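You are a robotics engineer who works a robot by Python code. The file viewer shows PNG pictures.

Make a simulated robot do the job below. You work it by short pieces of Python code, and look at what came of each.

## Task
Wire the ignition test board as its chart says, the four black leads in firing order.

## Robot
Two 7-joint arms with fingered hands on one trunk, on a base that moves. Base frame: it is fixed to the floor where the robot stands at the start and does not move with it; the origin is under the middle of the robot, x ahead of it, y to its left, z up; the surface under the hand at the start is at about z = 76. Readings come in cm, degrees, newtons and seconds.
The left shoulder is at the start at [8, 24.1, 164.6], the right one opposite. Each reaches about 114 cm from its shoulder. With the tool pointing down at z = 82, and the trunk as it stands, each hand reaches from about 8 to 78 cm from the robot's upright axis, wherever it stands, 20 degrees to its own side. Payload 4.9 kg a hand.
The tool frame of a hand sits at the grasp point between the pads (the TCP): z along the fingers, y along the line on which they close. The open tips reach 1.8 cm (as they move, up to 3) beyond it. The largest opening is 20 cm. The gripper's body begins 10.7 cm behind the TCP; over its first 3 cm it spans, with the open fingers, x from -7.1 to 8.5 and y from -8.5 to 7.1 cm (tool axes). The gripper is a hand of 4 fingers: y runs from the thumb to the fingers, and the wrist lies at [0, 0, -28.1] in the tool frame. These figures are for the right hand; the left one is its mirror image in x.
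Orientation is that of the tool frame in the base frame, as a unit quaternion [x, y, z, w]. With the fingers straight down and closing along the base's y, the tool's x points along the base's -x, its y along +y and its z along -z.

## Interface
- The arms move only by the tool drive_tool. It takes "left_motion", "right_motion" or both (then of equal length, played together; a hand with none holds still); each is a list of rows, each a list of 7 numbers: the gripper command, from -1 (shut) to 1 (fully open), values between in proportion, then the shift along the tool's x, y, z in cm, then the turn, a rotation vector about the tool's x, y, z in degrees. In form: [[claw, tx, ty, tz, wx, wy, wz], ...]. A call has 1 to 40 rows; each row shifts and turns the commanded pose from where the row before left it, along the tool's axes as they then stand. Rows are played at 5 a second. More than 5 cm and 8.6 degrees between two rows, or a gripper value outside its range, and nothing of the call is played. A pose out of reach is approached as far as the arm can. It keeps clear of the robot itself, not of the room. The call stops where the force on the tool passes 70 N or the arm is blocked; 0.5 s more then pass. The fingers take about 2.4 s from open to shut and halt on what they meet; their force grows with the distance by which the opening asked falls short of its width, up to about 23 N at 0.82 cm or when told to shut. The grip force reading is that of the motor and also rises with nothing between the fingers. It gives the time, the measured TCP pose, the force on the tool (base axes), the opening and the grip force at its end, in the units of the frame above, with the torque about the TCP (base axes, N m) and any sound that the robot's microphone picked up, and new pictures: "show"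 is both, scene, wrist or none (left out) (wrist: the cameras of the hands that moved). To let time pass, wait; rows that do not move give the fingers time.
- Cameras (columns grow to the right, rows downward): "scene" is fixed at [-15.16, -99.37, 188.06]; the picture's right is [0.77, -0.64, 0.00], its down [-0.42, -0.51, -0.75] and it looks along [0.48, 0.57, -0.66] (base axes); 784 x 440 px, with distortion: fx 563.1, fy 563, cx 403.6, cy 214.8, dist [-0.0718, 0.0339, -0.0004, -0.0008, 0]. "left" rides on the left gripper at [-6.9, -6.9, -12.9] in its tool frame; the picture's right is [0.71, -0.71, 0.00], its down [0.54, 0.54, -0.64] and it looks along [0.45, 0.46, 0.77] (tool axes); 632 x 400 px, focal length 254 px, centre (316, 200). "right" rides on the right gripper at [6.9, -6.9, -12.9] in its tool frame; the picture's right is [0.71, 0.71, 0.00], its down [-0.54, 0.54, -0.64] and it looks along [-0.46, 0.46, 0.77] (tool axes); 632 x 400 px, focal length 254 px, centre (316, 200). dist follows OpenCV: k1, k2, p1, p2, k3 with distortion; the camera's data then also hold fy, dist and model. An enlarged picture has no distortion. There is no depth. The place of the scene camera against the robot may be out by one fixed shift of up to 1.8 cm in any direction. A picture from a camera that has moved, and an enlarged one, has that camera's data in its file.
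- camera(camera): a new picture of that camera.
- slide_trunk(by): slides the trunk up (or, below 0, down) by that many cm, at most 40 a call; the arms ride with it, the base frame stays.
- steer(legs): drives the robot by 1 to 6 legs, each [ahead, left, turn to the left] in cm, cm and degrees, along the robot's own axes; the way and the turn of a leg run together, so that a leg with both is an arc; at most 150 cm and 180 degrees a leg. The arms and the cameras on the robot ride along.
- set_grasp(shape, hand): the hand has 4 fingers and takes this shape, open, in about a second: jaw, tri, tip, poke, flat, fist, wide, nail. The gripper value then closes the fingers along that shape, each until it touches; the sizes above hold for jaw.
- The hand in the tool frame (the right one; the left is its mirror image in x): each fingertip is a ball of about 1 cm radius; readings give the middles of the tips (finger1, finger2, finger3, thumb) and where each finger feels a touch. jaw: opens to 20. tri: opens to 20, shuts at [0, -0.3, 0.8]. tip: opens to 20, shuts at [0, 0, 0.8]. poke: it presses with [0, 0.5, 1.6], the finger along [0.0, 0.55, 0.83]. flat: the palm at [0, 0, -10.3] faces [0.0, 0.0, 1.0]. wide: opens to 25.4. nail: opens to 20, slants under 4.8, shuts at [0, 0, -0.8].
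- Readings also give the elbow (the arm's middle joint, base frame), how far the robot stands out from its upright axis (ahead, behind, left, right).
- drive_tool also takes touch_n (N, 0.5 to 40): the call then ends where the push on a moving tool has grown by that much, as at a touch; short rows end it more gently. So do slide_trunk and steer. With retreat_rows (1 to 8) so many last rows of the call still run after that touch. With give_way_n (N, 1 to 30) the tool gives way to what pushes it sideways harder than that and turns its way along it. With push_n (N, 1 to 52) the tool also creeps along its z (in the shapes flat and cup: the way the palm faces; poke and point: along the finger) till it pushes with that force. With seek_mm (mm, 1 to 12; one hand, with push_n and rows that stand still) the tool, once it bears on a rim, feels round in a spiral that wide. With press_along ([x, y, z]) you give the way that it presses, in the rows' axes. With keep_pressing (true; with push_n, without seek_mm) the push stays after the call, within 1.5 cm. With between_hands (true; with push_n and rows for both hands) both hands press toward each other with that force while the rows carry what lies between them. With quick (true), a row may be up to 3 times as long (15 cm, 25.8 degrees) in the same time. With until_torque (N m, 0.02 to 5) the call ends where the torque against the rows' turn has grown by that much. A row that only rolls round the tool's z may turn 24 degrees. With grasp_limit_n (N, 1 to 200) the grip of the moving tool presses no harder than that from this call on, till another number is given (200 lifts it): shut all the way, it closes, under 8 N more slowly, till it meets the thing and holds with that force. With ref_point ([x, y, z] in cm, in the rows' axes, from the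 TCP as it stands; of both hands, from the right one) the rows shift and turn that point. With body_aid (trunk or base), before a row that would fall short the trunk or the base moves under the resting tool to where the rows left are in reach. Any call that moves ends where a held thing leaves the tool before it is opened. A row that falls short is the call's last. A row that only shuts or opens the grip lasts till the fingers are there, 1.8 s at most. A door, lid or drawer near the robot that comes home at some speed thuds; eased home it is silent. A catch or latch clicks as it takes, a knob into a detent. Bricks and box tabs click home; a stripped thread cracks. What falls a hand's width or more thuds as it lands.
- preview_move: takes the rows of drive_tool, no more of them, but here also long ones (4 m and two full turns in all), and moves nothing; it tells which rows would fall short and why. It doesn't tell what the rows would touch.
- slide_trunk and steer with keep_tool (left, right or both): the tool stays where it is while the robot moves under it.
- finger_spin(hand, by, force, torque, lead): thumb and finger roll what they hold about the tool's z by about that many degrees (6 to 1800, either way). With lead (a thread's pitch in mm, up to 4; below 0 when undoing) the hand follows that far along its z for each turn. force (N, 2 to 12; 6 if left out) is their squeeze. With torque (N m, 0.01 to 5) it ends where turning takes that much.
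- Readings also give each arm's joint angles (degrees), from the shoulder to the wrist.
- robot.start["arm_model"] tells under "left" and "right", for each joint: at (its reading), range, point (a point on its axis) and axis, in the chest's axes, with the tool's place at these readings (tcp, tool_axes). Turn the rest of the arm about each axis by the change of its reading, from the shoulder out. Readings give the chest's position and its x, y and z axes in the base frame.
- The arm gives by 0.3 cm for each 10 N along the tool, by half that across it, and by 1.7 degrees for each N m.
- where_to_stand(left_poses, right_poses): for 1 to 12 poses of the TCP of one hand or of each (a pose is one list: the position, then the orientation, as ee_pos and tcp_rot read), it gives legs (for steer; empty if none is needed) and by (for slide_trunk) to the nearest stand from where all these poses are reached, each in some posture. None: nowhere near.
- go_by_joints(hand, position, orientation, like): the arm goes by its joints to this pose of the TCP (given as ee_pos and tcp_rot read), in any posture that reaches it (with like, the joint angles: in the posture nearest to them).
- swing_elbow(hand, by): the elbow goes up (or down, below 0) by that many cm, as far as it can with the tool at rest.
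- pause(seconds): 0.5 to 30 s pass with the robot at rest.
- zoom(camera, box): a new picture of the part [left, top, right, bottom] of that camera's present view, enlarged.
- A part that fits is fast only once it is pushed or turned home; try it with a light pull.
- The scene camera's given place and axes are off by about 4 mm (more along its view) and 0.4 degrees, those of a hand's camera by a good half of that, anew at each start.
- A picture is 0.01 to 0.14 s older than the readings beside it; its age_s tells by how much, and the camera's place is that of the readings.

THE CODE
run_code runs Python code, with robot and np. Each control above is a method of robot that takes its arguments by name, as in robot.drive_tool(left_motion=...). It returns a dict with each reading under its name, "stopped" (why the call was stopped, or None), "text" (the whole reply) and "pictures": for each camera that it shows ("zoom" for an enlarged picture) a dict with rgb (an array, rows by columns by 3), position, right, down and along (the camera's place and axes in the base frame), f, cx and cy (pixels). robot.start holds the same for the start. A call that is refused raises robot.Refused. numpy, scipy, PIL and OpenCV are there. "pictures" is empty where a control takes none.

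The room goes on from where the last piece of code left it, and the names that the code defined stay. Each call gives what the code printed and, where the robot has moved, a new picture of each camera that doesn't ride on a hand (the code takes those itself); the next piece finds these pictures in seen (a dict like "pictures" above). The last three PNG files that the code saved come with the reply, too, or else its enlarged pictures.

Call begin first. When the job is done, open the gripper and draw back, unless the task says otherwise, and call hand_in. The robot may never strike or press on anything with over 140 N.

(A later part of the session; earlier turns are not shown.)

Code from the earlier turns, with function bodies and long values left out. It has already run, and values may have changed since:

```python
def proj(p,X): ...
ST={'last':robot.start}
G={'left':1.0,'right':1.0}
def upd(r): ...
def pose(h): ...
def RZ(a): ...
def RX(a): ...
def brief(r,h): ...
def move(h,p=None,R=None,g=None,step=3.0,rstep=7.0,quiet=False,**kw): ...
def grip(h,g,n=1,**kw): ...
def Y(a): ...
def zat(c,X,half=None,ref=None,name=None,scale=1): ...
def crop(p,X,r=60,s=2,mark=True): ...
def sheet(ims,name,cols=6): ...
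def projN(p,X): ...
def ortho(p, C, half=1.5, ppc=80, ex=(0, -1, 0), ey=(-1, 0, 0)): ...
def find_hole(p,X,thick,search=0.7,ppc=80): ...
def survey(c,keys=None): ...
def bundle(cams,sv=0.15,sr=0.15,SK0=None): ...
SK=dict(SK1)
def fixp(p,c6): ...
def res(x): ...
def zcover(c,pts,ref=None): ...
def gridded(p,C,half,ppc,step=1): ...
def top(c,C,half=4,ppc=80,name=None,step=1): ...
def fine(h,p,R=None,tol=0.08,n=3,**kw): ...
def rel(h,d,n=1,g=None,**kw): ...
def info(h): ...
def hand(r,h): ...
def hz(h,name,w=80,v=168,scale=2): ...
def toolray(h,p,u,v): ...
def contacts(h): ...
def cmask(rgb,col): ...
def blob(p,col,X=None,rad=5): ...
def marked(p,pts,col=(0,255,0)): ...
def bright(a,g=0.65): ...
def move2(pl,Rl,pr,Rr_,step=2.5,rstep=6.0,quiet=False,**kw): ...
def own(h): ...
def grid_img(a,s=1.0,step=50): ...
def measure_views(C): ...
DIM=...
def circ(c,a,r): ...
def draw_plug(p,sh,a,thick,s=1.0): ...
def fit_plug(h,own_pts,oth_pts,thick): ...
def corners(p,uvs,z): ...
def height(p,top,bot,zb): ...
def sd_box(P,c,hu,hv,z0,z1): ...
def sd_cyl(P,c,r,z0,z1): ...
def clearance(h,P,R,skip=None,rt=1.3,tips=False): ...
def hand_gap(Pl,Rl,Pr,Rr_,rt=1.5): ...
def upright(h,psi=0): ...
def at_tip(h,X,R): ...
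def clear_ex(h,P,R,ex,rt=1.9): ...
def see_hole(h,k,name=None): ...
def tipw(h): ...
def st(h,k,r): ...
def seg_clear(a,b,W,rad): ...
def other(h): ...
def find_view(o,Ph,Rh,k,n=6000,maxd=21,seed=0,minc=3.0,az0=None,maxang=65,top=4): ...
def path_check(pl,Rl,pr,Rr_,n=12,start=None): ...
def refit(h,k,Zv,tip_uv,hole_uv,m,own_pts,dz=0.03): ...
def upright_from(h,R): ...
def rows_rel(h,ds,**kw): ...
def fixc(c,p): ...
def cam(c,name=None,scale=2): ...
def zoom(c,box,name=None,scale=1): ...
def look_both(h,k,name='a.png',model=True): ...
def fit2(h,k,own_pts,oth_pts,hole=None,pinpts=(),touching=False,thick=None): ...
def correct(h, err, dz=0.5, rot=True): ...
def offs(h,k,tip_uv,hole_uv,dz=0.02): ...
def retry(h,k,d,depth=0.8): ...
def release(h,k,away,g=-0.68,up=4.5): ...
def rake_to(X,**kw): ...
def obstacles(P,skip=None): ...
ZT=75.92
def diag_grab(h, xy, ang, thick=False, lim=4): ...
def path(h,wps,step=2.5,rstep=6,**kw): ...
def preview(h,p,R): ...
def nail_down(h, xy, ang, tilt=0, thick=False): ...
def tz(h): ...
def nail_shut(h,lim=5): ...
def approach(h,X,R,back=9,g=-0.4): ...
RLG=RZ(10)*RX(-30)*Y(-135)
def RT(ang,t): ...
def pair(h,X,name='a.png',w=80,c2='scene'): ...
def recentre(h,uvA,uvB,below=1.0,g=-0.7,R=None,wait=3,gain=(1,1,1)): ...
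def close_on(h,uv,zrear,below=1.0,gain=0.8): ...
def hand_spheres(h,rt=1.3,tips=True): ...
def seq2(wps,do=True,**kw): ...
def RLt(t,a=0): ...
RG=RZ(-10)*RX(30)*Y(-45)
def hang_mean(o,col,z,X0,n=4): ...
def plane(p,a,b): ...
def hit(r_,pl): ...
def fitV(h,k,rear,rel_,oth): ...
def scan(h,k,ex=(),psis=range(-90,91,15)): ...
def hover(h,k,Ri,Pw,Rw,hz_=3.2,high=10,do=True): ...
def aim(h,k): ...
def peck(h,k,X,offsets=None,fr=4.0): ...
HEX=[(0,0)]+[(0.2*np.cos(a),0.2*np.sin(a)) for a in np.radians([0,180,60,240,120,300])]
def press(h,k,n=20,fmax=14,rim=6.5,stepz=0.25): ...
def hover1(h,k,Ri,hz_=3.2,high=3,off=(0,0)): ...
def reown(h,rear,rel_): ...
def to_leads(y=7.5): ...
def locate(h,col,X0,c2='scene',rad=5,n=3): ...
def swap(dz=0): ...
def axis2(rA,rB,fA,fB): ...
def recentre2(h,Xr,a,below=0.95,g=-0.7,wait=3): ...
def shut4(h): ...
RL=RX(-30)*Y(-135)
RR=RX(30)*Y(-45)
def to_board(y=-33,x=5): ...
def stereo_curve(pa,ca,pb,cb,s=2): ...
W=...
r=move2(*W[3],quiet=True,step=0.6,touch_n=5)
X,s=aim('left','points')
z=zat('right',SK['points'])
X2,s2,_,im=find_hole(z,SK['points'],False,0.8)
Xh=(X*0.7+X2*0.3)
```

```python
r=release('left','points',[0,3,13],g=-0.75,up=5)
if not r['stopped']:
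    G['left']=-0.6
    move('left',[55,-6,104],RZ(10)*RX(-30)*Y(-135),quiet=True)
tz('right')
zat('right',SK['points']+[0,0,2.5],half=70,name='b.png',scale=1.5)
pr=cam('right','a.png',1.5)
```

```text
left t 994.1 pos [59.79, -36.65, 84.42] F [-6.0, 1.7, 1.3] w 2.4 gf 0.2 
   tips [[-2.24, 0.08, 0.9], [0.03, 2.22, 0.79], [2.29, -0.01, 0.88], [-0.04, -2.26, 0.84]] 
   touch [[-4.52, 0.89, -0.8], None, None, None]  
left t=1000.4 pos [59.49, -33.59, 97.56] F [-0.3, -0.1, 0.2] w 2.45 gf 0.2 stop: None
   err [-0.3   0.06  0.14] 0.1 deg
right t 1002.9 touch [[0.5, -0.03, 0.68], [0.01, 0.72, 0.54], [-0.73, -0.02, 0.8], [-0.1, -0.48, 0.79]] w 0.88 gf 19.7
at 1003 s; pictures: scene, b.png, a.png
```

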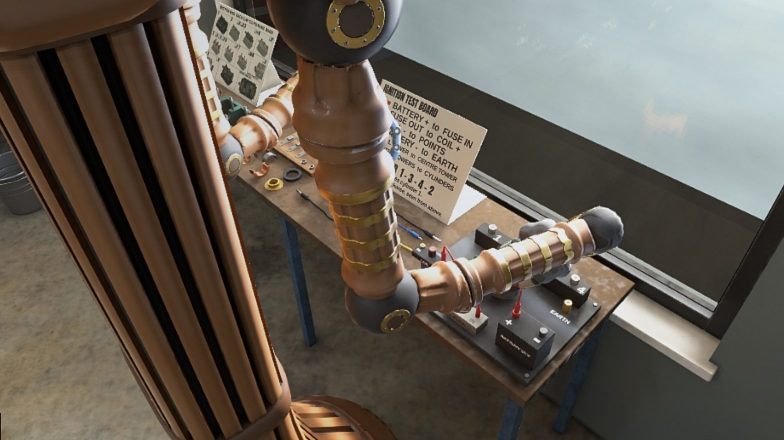

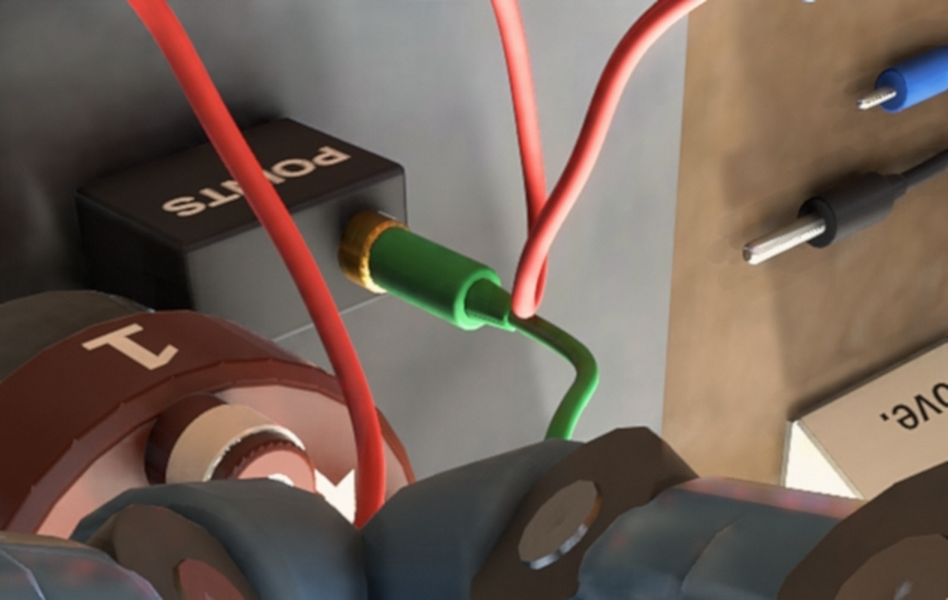

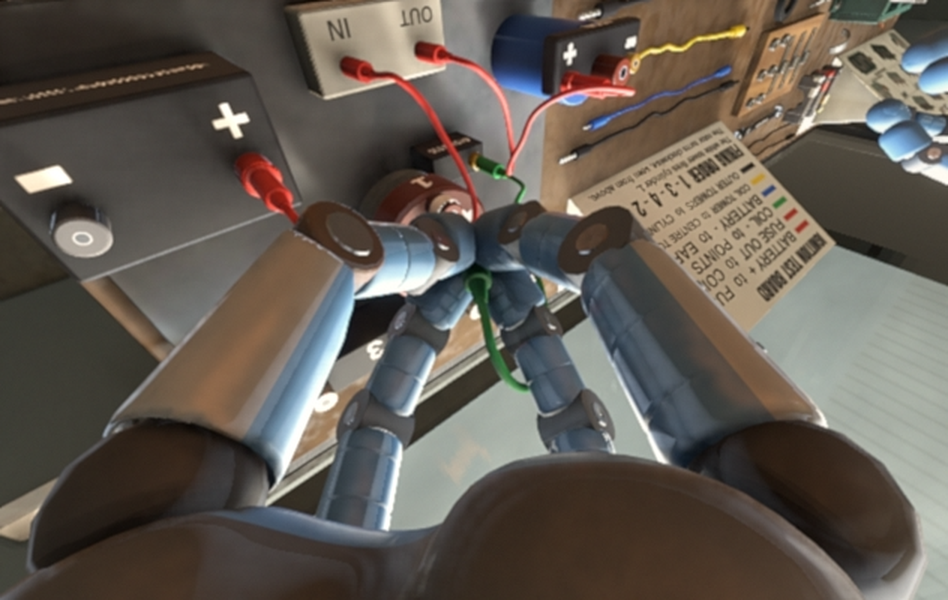

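```python
move('left',[52,-2,102],RZ(10)*RX(-35)*Y(-135),quiet=True)
Ri=upright('right',0)
w1=at_tip('right',[57,-38,97.5],Ri); w2=at_tip('right',SK['coil-']+[0.5,0,7],Ri)
print(path_check(None,None,w1,Ri)); print(path_check(None,None,w2,Ri,start=(pose('left'),(w1,Ri))))
path('right',[(w1,Ri),(w2,Ri)],step=1.5)
hover1('right','coil-',Ri,high=1.5)
X,s=aim('right','coil-'); tz('right')
```

```text
{'gap': 28.3, 'left': (23.7, 'table'), 'right': (5.5, 'plug_bat+'), 'maxd': np.float64(46.9)}
{'gap': 15.9, 'left': (23.7, 'table'), 'right': (4.3, 'plug_coil+'), 'maxd': np.float64(35.0)}
{'gap': 16.2, 'left': (23.7, 'table'), 'right': (5.2, 'coilT'), 'maxd': np.float64(24.0)}
hole coil- [ 52.95 -25.55  88.49] off [-0.07 -0.02  0.  ] score 66 tip [ 52.85 -25.69  91.62]
right t 1010.7 touch [[0.53, -0.05, 0.72], [0.05, 0.66, 0.59], [-0.62, 0.12, 0.79], [-0.06, -0.53, 0.77]] w 0.86 gf 20.2
at 1011 s; pictures: scene, a.png
```

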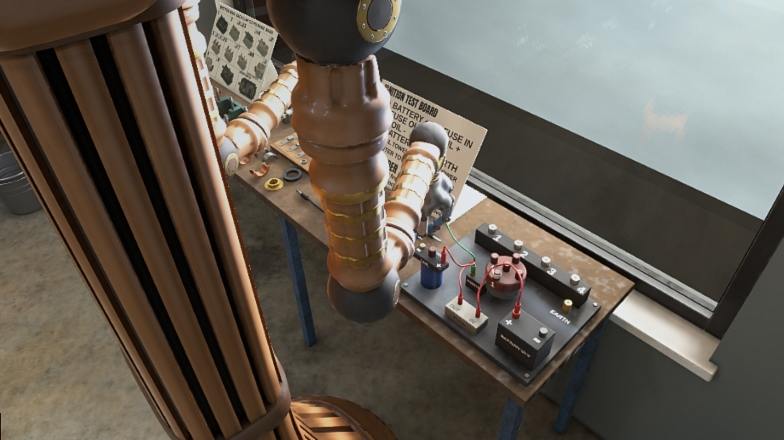

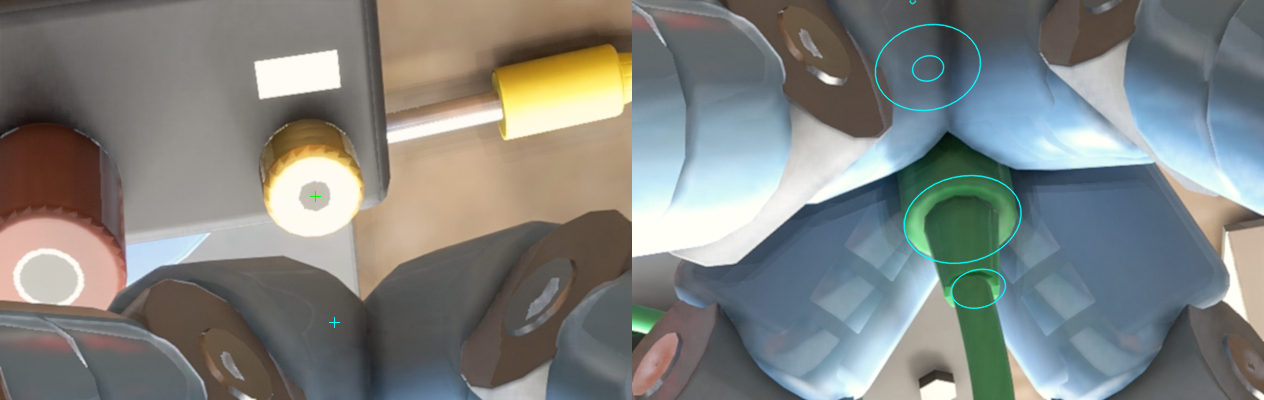

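```python
reown('right',(961,218),(974,291))
ok=peck('right','coil-',X,HEX) and press('right','coil-'); print(ok)
if ok:
    r=release('right','coil-',[-4,3,14],g=-0.72,up=5)
    zat('left',SK['coil-']+[0,0,1.5],half=70,name='b.png',scale=1.5)
```

```text
tip change [ 0.13 -0.04  0.03] world axis [ 0.04 -0.02  1.  ]
try [0. 0.] tip-socket [-0.11  0.02 -0.49] F [-2.0, -1.2, -0.3]
-0.53:4 | -0.93:3 | -1.06:6 | -1.07:10 | -1.45:8 heard: snap | -1.48:10 | -1.51:16 F [-5.1, -2.4, 16.2] 
True
right t 1027.2 pos [52.85, -25.53, 90.65] F [-0.6, 1.0, -0.3] w 2.8 gf 0.1 
   tips [[2.37, 0.04, 0.8], [-0.07, 2.4, 0.84], [-2.44, 0.04, 0.78], [0.05, -2.32, 0.74]] 
   touch None  
right t=1034.3 pos [48.85, -22.53, 104.76] F [0.7, 0.4, -0.2] w 2.8 gf 0.0 stop: None
   err [0.   0.   0.11] 0.0 deg
at 1034 s; pictures: scene, b.png
```

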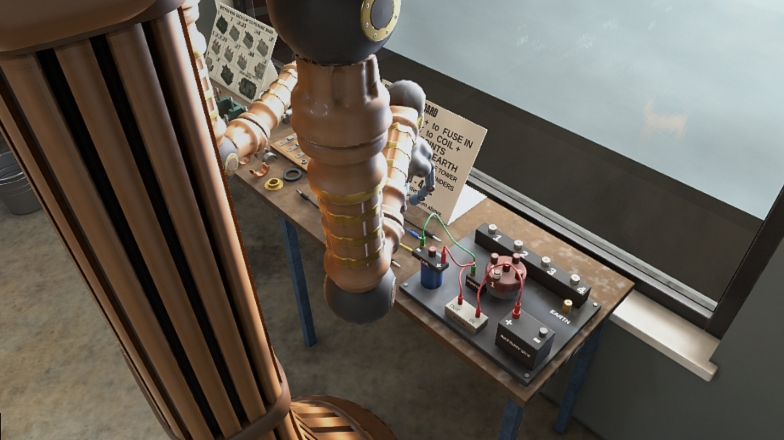

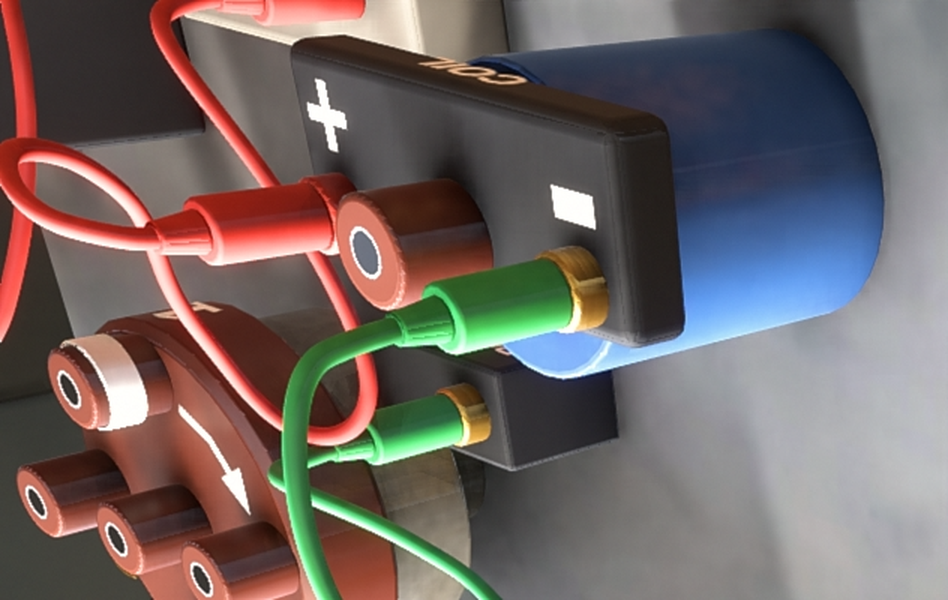

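```python
move('right',[44,-40,110],RX(20)*Y(-45),quiet=True)
to_leads()
G['left']=0.6; move('left',[53,15,96],Y(-135),quiet=True,grasp_limit_n=200)
im,z=top('left',[57,17,ZT+0.6],half=(11,14),ppc=40,name='a.png',step=2)
```

```text
[6.1, 7.43, -0.1] None
at 1043 s; pictures: scene, a.png
```

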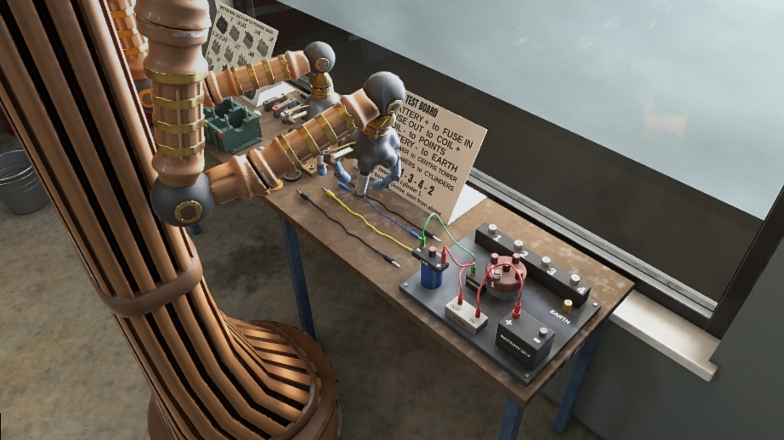

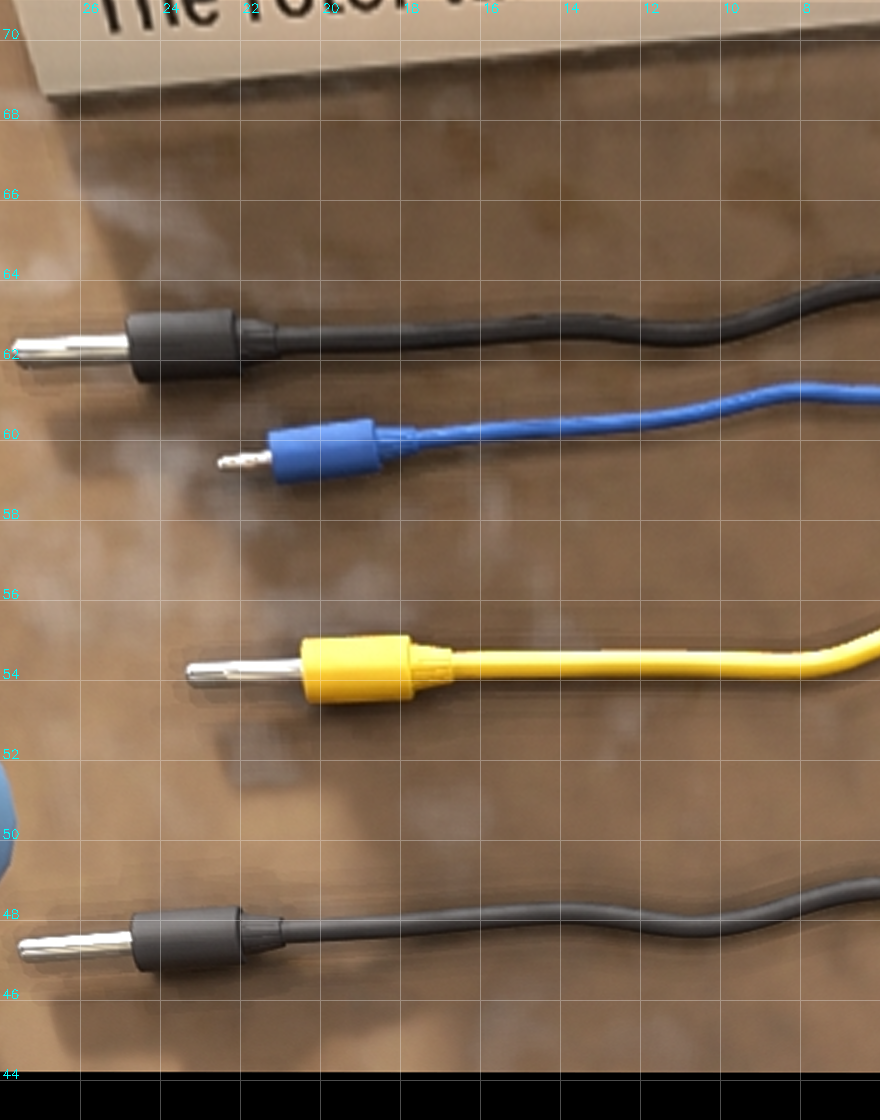

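```python
print(DIM)
def shift_plug(h,xy,ang,to,ang2,thick=False,lift=1.0):
    y0=-135 if h=='left' else -45
    G[h]=-0.72 if thick else -0.76
    move(h,[xy[0],xy[1],ZT+9],Y(y0+ang),quiet=True)
    r=diag_grab(h,xy,ang,thick)
    t=r.get(h+'_touch')
    if t is not None and sum(x is not None for x in t)>=3:
        P,R=pose(h); R2=Y(y0+ang2); to=np.array(to,float)
        path(h,[(P+[0,0,lift],R),(np.r_[to,P[2]+lift],R2),(np.r_[to,P[2]+0.3],R2)],step=1.6)
        hand(ST['last'],h)
    grip(h,-0.68,3); rel(h,[0,0,8],4)
shift_plug('left',(59.68,19.7),7,(58.3,13.2),8,lift=0.6)
grip('left',0.6,1); move('left',[53,10,96],Y(-135),quiet=True)
im,z=top('left',[57,9,ZT+0.6],half=(11,14),ppc=36,name='a.png',step=2)
```

```text
{False: {'tip': -1.35, 'sh': 0, 'rear': 2.6, 'rel': 3.6, 'r': 0.61, 'rp': 0.18, 'rr': 0.27}, True: {'tip': -2.4, 'sh': 0, 'rear': 2.8, 'rel': 3.8, 'r': 0.78, 'rp': 0.3, 'rr': 0.38}}
left t=1048.2 pos [59.85, 19.57, 78.58] F [-0.2, -0.5, -0.4] w 2.41 gf 0.0 stop: None
left t 1051.2 pos [59.86, 19.62, 78.37] F [-0.5, -0.8, 3.4] w 0.93 gf 4.3 
   tips [[-1.29, -0.1, 0.7], [-0.01, 1.49, 0.74], [1.45, 0.14, 0.83], [-0.01, -1.42, 0.8]] 
   touch [[-0.8, 0.28, 1.24], [-0.23, 0.93, 1.28], [1.09, -0.37, 1.43], [0.28, -1.03, 1.36]]  
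left t 1053.0 pos [58.1, 13.14, 78.55] F [-0.2, 0.0, 4.0] w 0.91 gf 2.9 
   tips [[-1.22, 0.06, 0.7], [-0.02, 1.21, 0.71], [1.48, 0.18, 0.77], [-0.03, -1.28, 0.8]] 
   touch [None, [-0.2, 0.79, 1.3], [1.08, -0.14, 1.5], [0.18, -0.94, 1.35]]
at 1059 s; pictures: scene, a.png
```

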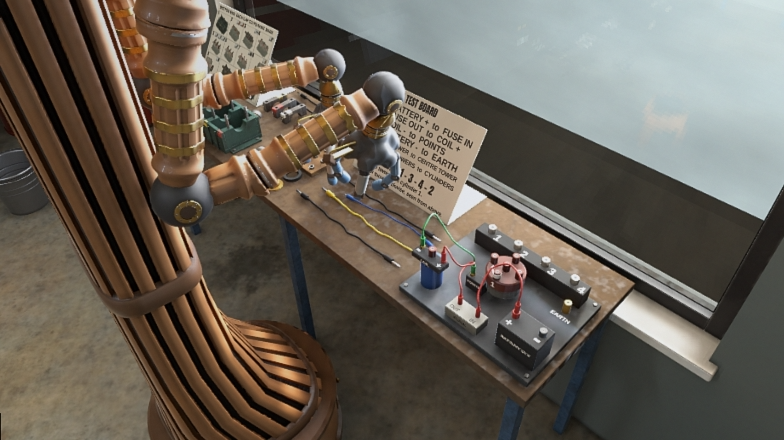

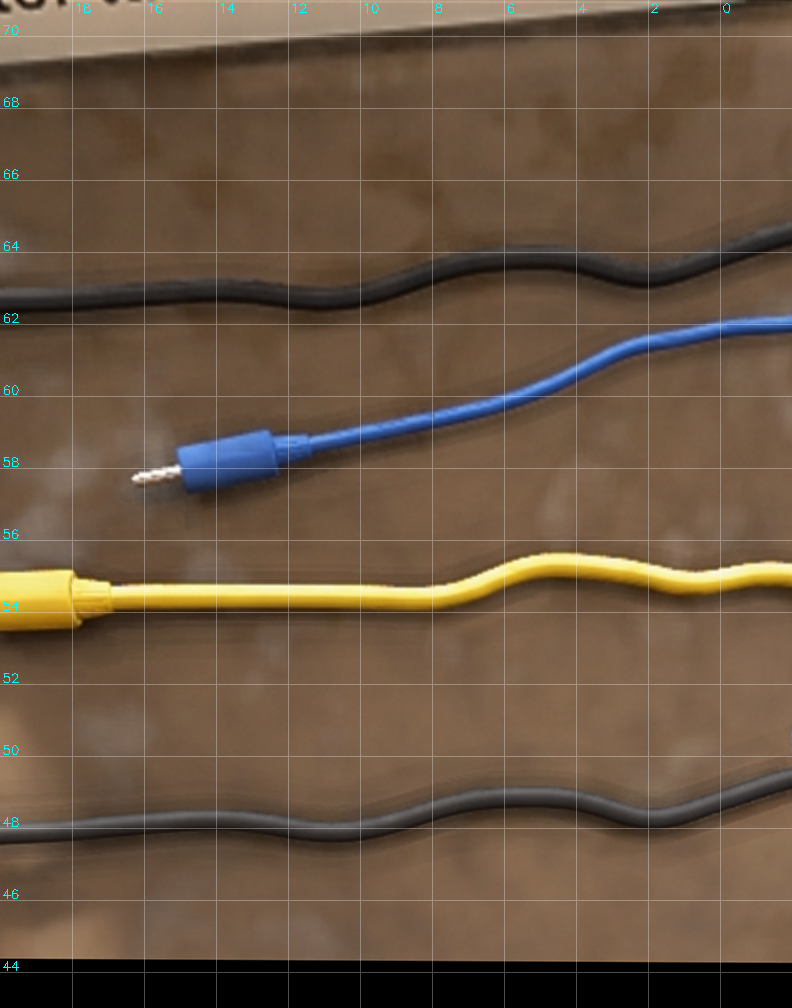

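```python
def nail_go(xy,ang,thick=False,tilt=0.5):
    G['left']=-0.4
    move('left',[46,42,104],RLG,quiet=True)
    upd(robot.set_grasp(shape='nail',hand='right')); G['right']=-0.77
    move('right',[xy[0]-3,xy[1]-3,97],Y(-90+ang),quiet=True)
    r=nail_down('right',xy,ang,tilt=tilt,thick=thick)
    hz('right','a.png',scale=1); return r
r=nail_go((58.1,13.7),9)
print(clearance('right',*pose('right'),None,1.3,True))
```

```text
right t=1072.1 pos [58.07, 13.7, 77.61] F [-0.2, -0.1, -0.4] w 2.28 gf 0.0 stop: None
right t 1074.7 pos [58.07, 13.68, 76.21] F [0.3, 0.1, 1.2] w 2.23 gf 0.1 
   tips [[14.67, 0.02, -1.31], [-0.03, 2.07, -0.85], [-14.55, -0.04, -1.28], [-0.03, -2.09, -0.85]] 
   touch None stopped in row 10 (right hand): the force on the tool changed by as much as was asked; the commanded pose now lies on the row's line, as far along as the tool got 
(-1.6430539693903257, 'table')
at 1075 s; pictures: scene, a.png
```

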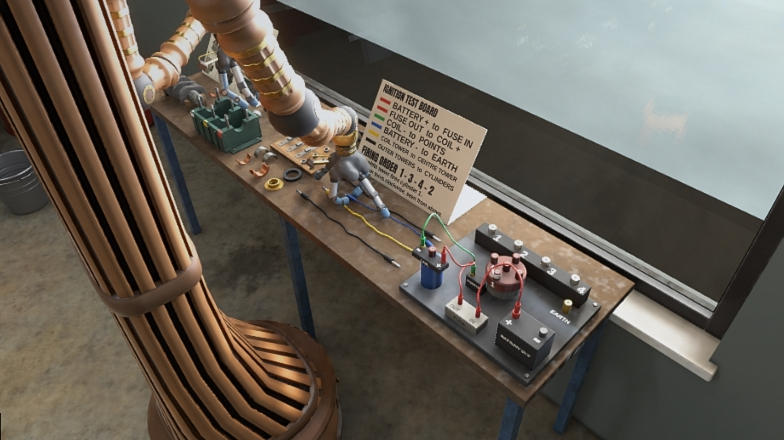

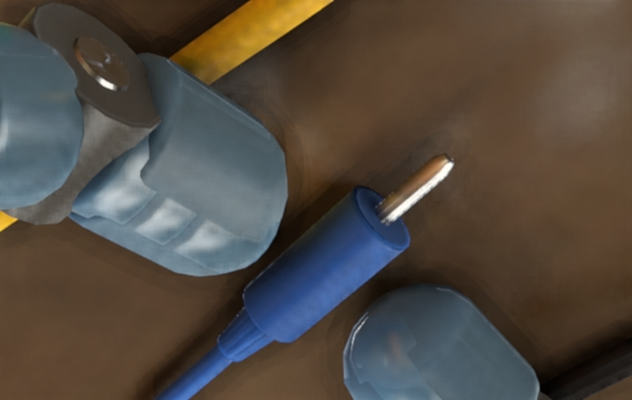

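```python
nail_shut('right')
r=path('right',[([59,5,87],RT(0,22)),([60,-3,96],RT(-8,52)),([61,-8,103],RT(-12,70))],step=2,rstep=7); tz('right')
r=path('right',[([61,-8,116],RT(-12,72))],step=1.3); tz('right')
upd(robot.pause(seconds=8)); tz('right')
seenS=cam('scene')
X0=np.array([61.1,-9.5,84.0])
B=zat('scene',X0,ref=seenS,name='b.png'); print(blob(B,'blue',X0,3), proj(B,X0))
```

```text
right t 1077.7 touch [[13.18, 0.06, 0.43], [-0.05, 0.52, -0.53], [-12.79, 0.05, 0.8], [0.02, -0.6, -0.52]] w 0.46 gf 5.2
right t 1078.9 touch [None, [0.02, 0.47, -0.46], None, [-0.09, -0.59, -0.52]] w 0.46 gf 4.3
right t 1083.1 touch [None, [0.02, 0.57, -0.47], None, [-0.01, -0.55, -0.48]] w 0.46 gf 5.3
right t 1086.5 touch [None, [0.04, 0.5, -0.56], None, [-0.05, -0.62, -0.55]] w 0.46 gf 5.3
right t 1094.5 touch [None, [0.04, 0.51, -0.49], None, [-0.01, -0.6, -0.46]] w 0.45 gf 5.1
(np.float64(392.40277777777777), np.float64(228.06944444444446), np.float32(12.0)) [391.08 222.22]
at 1095 s; pictures: scene, b.png
```

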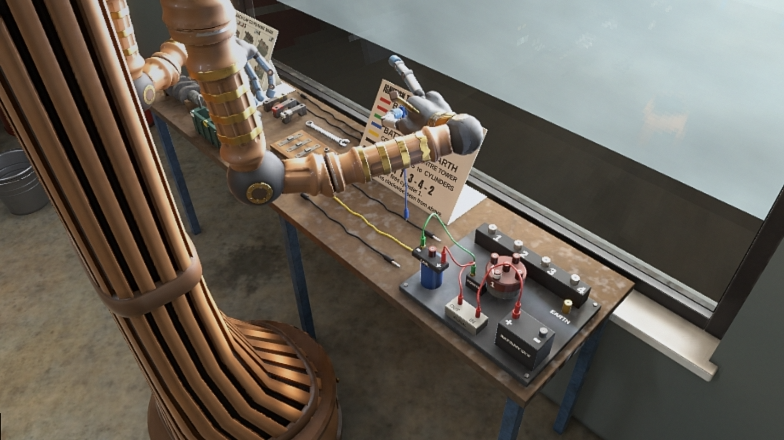

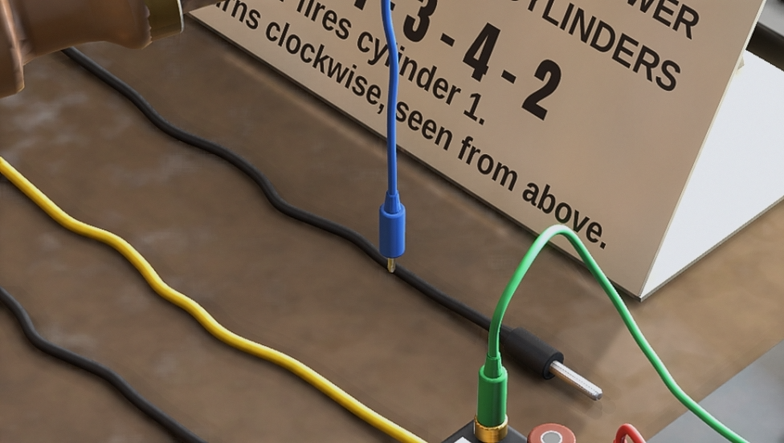

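```python
G['left']=-0.4
move('left',[52,18,94],RLG,quiet=True,grasp_limit_n=200)
X=np.array([61.0,-9.7,83.9])
approach('left',X,RLG); upd(robot.pause(seconds=1)); pair('left',X)
```

```text
right t 1102.2 touch [None, [0.01, 0.48, -0.5], None, [-0.01, -0.63, -0.51]] w 0.45 gf 4.7
at 1102 s; pictures: scene, a.png
```

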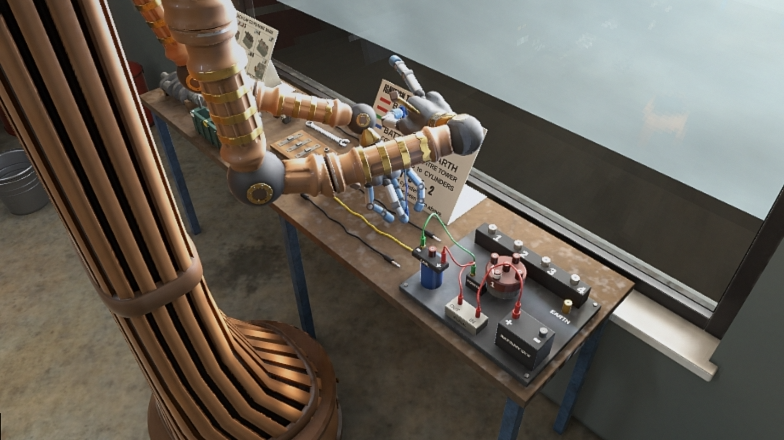

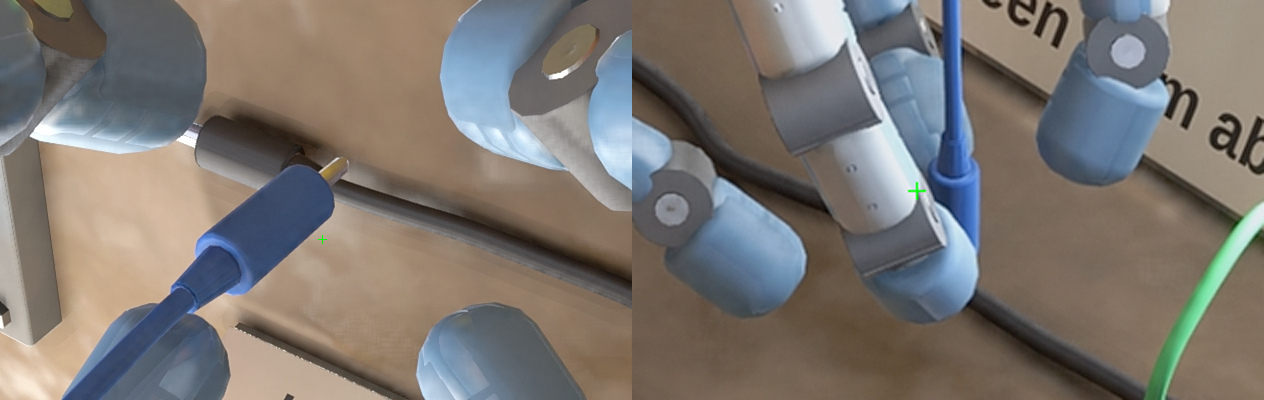

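```python
Xr=recentre('left',(223,265),(955,169),below=0.95); pair('left',Xr)
```

```text
rear [ 60.89 -10.09  85.25] res 0.03 move [ 0.26 -1.09  0.35]
right t 1104.8 touch [None, [-0.05, 0.47, -0.51], None, [0.05, -0.52, -0.52]] w 0.45 gf 5.2
at 1105 s; pictures: scene, a.png
```

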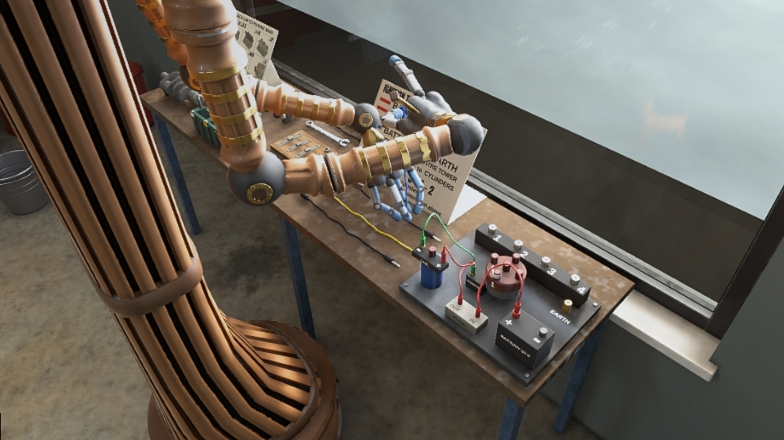

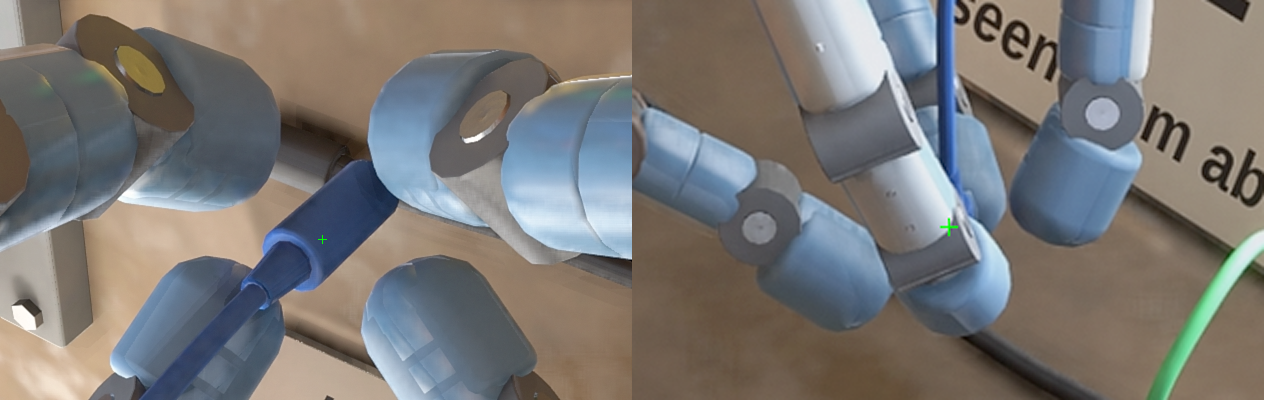

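```python
ok=close_on('left',(292,260),Xr[2],below=0.95); print(ok)
def after_left(col,dz=0):
    r=grip('left',-1,4,grasp_limit_n=20); hand(r,'left'); hz('left','b.png',scale=1)
    swap(dz)
    G['right']=-0.4; grip('right',-0.4,3,grasp_limit_n=200)
    move('right',[54,-22,108],RT(-12,30),quiet=True)
    upd(robot.set_grasp(shape='jaw',hand='right')); G['right']=-0.4
    move('right',[54,-18,106],RG,quiet=True)
    upd(robot.pause(seconds=30)); tz('left')
    cam('left','c.png',1.5)
if ok:
    after_left('blue')
    X=hang_mean('left','blue',100.5,np.array([58.3,-1,100.5])); print(X); zat('left',X,half=60,name='a.png')
```

```text
move [ 0.05 -0.12 -0.24]
left t 1108.5 pos [60.76, -9.88, 84.79] F [0.3, -0.4, 0.0] w 0.9 gf 11.5 
   tips [[-1.37, -0.04, 0.85], [0.02, 1.29, 0.82], [1.39, -0.03, 0.86], [0.1, -1.4, 0.8]] 
   touch [[-0.59, -0.06, 0.64], [-0.04, 0.57, 0.61], [0.65, 0.11, 0.9], [0.14, -0.73, 0.99]]  
True
left t 1109.4 pos [60.76, -9.89, 84.79] F [0.0, 0.1, 0.1] w 0.92 gf 19.9 
   tips [[-1.17, -0.04, 0.71], [0.05, 1.26, 0.74], [1.39, -0.03, 0.86], [0.05, -1.26, 0.69]] 
   touch [[-0.66, 0.0, 0.62], [-0.03, 0.64, 0.65], [0.59, -0.05, 0.88], [0.09, -0.71, 0.92]]  
left t 1112.0 touch [[-0.64, 0.01, 0.62], [-0.06, 0.63, 0.63], [0.69, 0.02, 0.79], [0.04, -0.71, 0.85]] w 0.93 gf 20.2
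right t 1112.0 touch [None, [0.05, 0.47, -0.51], None, [0.03, -0.55, -0.46]] w 0.45 gf 5.2
left t 1113.9 touch [[-0.62, 0.0, 0.63], [0.0, 0.59, 0.61], [0.78, 0.05, 0.8], [0.07, -0.58, 0.79]] w 0.93 gf 19.8
right t 1113.9 touch [None, [0.02, 0.45, -0.56], None, [0.12, -0.52, -0.48]] w 0.45 gf 5.0
left t 1115.5 touch [[-0.61, 0.11, 0.62], [0.03, 0.62, 0.56], [0.71, 0.03, 0.87], [0.08, -0.6, 0.78]] w 0.93 gf 19.9
right t 1115.5 touch None w 0.32 gf 0.1
left t 1152.0 touch [[-0.55, -0.02, 0.59], [-0.06, 0.59, 0.6], [0.71, -0.05, 0.93], [0.13, -0.6, 0.85]] w 0.91 gf 20.5
[[56.93 56.93 56.91 56.92]
 [-0.94 -0.96 -0.97 -0.96]] width 10.0
[ 56.92  -0.96 100.5 ]
at 1154 s; pictures: scene, b.png, c.png, a.png
```

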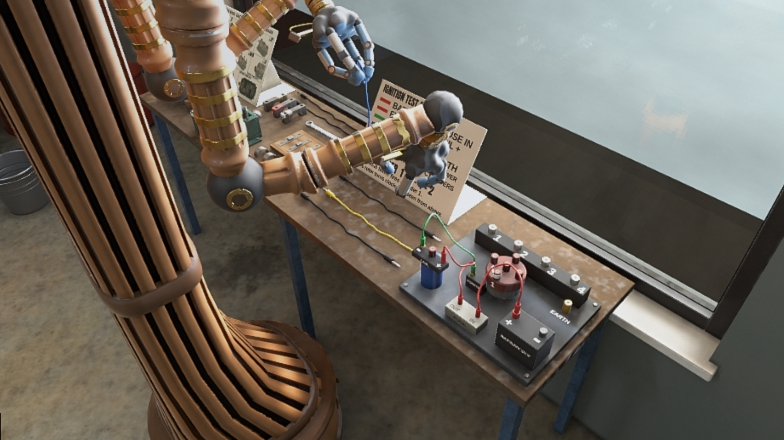

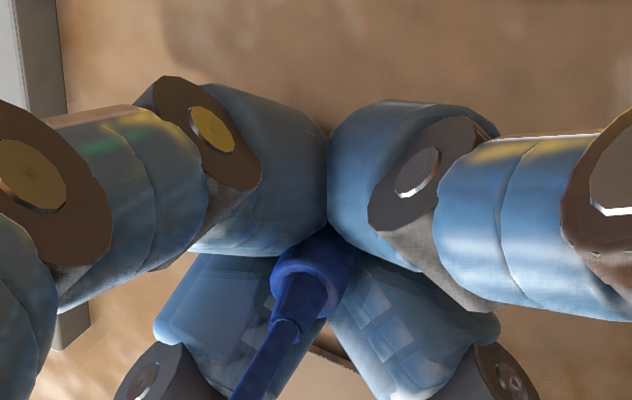

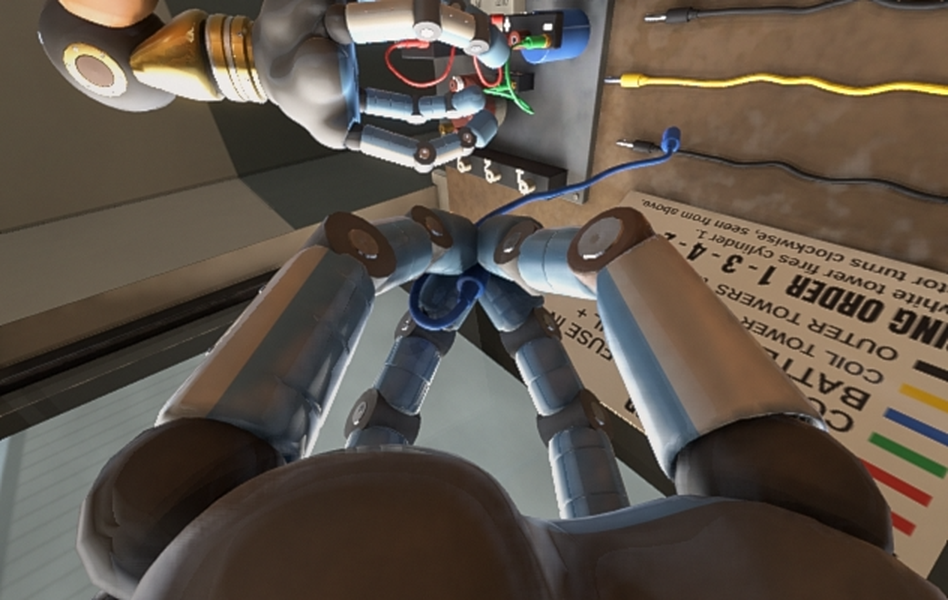

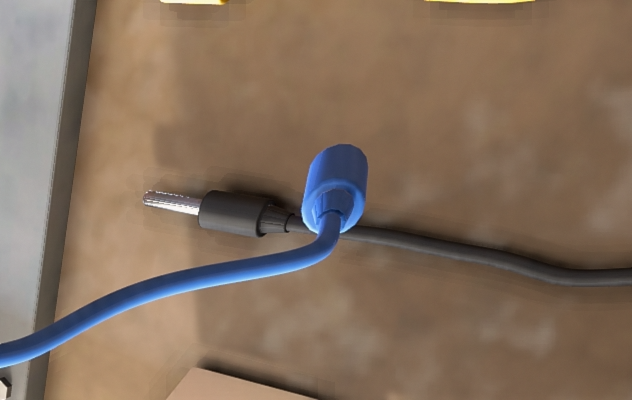

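```python
P,R=pose('left')
move('left',P,RLt(50,30),rstep=2,quiet=True); upd(robot.pause(seconds=8))
X=hang_mean('left','blue',100.5,np.array([58.3,-0.6,100.5])); print(X)
RG2=RZ(-85)*RX(30)*Y(45)
print(hand_gap(*pose('left'),X-RG2.apply([0,0,0.7]),RG2))
path('right',[(X+[-8,-7,2],RZ(-50)*RX(30)*Y(0))],step=2.5,rstep=7)
approach('right',X,RG2); upd(robot.pause(seconds=1)); pair('right',X,c2='left')
```

```text
[[58.32 58.31 58.28 58.24]
 [-0.68 -0.69 -0.73 -0.73]] width 11.196899
[ 58.29  -0.71 100.5 ]
3.1914282103395584
left t 1173.1 touch [[-0.46, -0.02, 0.61], [0.0, 0.58, 0.53], [0.72, 0.05, 0.78], [0.09, -0.61, 0.82]] w 0.91 gf 19.7
at 1173 s; pictures: scene, a.png
```

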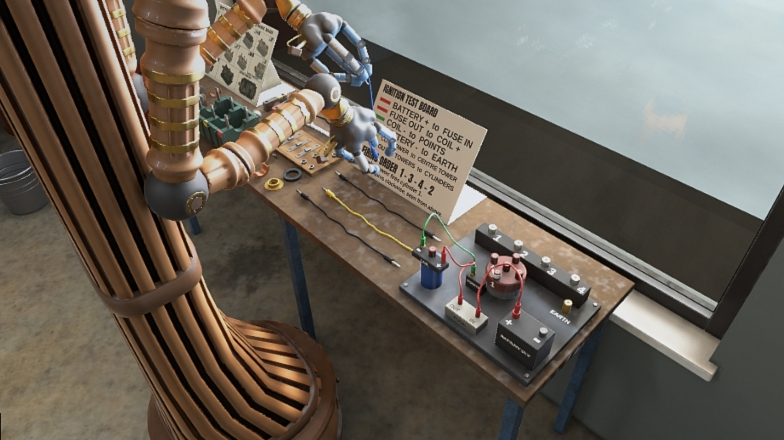

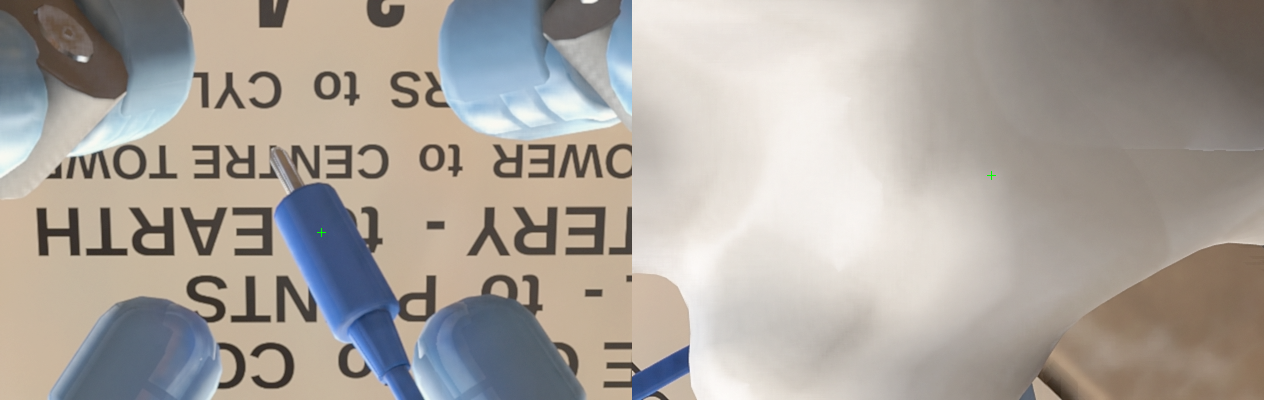

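```python
pair('right',X,c2='scene')
```

```text
left t 1173.1 touch [[-0.46, -0.02, 0.61], [0.0, 0.58, 0.53], [0.72, 0.05, 0.78], [0.09, -0.61, 0.82]] w 0.91 gf 19.7
at 1173 s; pictures: a.png
```

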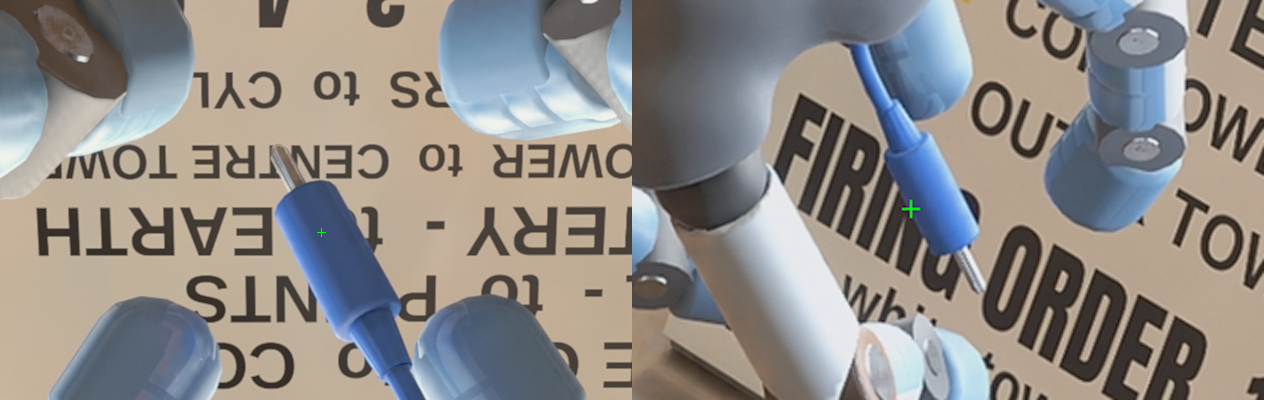

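```python
Xr,a=axis2((368,317),(908,148),(277,146),(982,291))
print(np.degrees(np.arccos(pose('right')[1].inv().apply(a)[2])))
recentre2('right',Xr,a); pair('right',X,c2='scene')
```

```text
rear [ 57.98   0.31 101.67] front [58.79 -1.16 98.11] len 3.93 axis [ 0.21 -0.37 -0.9 ] res [0.12 0.12] [0.07 0.07]
29.606253701836266
move [0.71 0.4  0.29]
left t 1175.6 touch [[-0.5, 0.01, 0.65], [0.01, 0.59, 0.67], [0.73, -0.03, 0.76], [0.14, -0.62, 0.76]] w 0.91 gf 19.6
at 1176 s; pictures: scene, a.png
```

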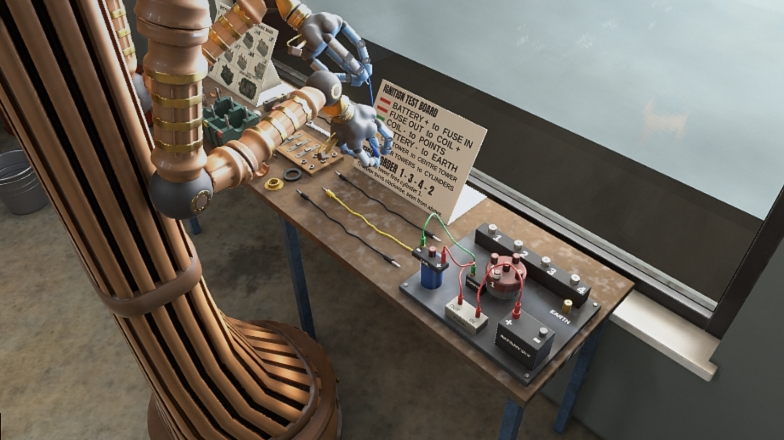

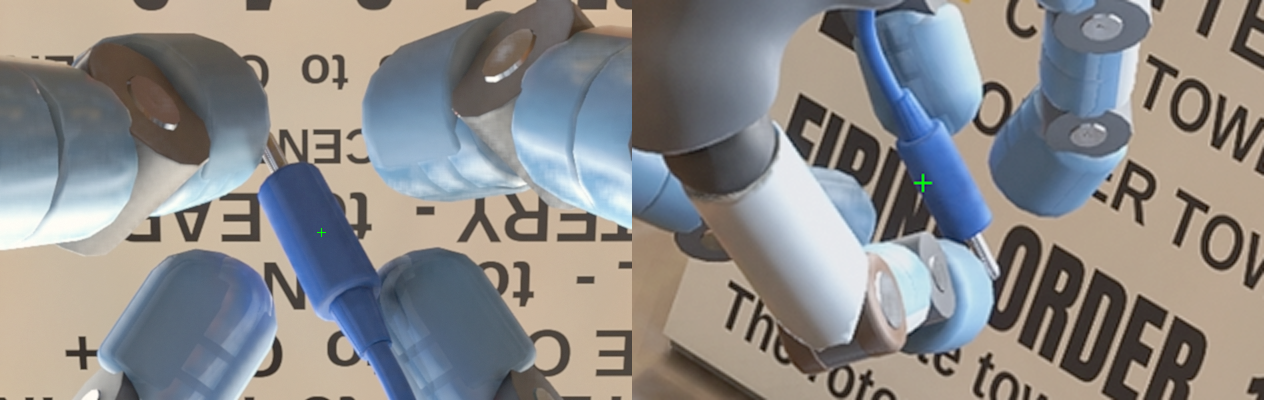

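```python
Xr,a=axis2((349,295),(921,137),(263,130),(996,277))
recentre2('right',Xr,a,g=None)
ok=shut4('right'); print(ok); hz('right','b.png',scale=1)
def carry(y,dz=0):
    seq2([([55,9,119+dz],RLt(45),[55,-3,105],RZ(-45)*RX(30)*Y(0)),([48,15,113],RL,[48,0,113],RR)])
    r=to_board(y); by=r['robot x, y, heading'][1]
    measure_views([46,by,112])
if ok: carry(-52)
```

```text
rear [ 58.44   0.41 101.61] front [59.3  -1.01 98.1 ] len 3.88 axis [ 0.22 -0.37 -0.9 ] res [0.04 0.04] [0.01 0.01]
move [0.58 0.12 0.04]
right t 1180.0 pos [58.37, -0.07, 101.3] F [1.0, -0.1, -0.1] w 0.87 gf 8.2 
   tips [[1.34, -0.03, 0.82], [0.0, 1.34, 0.81], [-1.31, 0.02, 0.83], [-0.02, -1.32, 0.84]] 
   touch [[0.67, -0.06, 0.77], [0.04, 0.56, 0.63], [-0.58, -0.1, 0.8], [-0.01, -0.59, 0.91]]  
right t 1180.9 pos [58.37, -0.07, 101.3] F [0.0, -0.5, -0.1] w 0.79 gf 15.5 
   tips [[1.27, 0.0, 0.77], [0.03, 1.36, 0.66], [-1.22, 0.06, 0.8], [0.04, -1.29, 0.67]] 
   touch [[0.51, -0.05, 0.8], [0.0, 0.59, 0.58], [-0.64, -0.02, 0.77], [-0.02, -0.6, 0.84]]  
True
{'gap': 2.5, 'left': (29.4, 'chart'), 'right': (19.9, 'plug_coil-'), 'maxd': np.float64(21.3)}
{'gap': 8.0, 'left': (29.8, 'chart'), 'right': (21.0, 'plug_coil-'), 'maxd': np.float64(17.4)}
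[5.39, -53.06, 0.1] None [5.74, -52.92, 168.22]
left t 1188.6 touch [[-0.42, 0.04, 0.61], [0.0, 0.56, 0.67], [0.73, 0.0, 0.89], [0.11, -0.55, 0.88]] w 0.91 gf 19.7
right t 1188.6 touch [[0.64, 0.06, 0.72], [0.0, 0.61, 0.61], [-0.6, 0.01, 0.8], [-0.05, -0.56, 0.82]] w 0.78 gf 19.7
at 1192 s; pictures: scene, b.png, a.png
```

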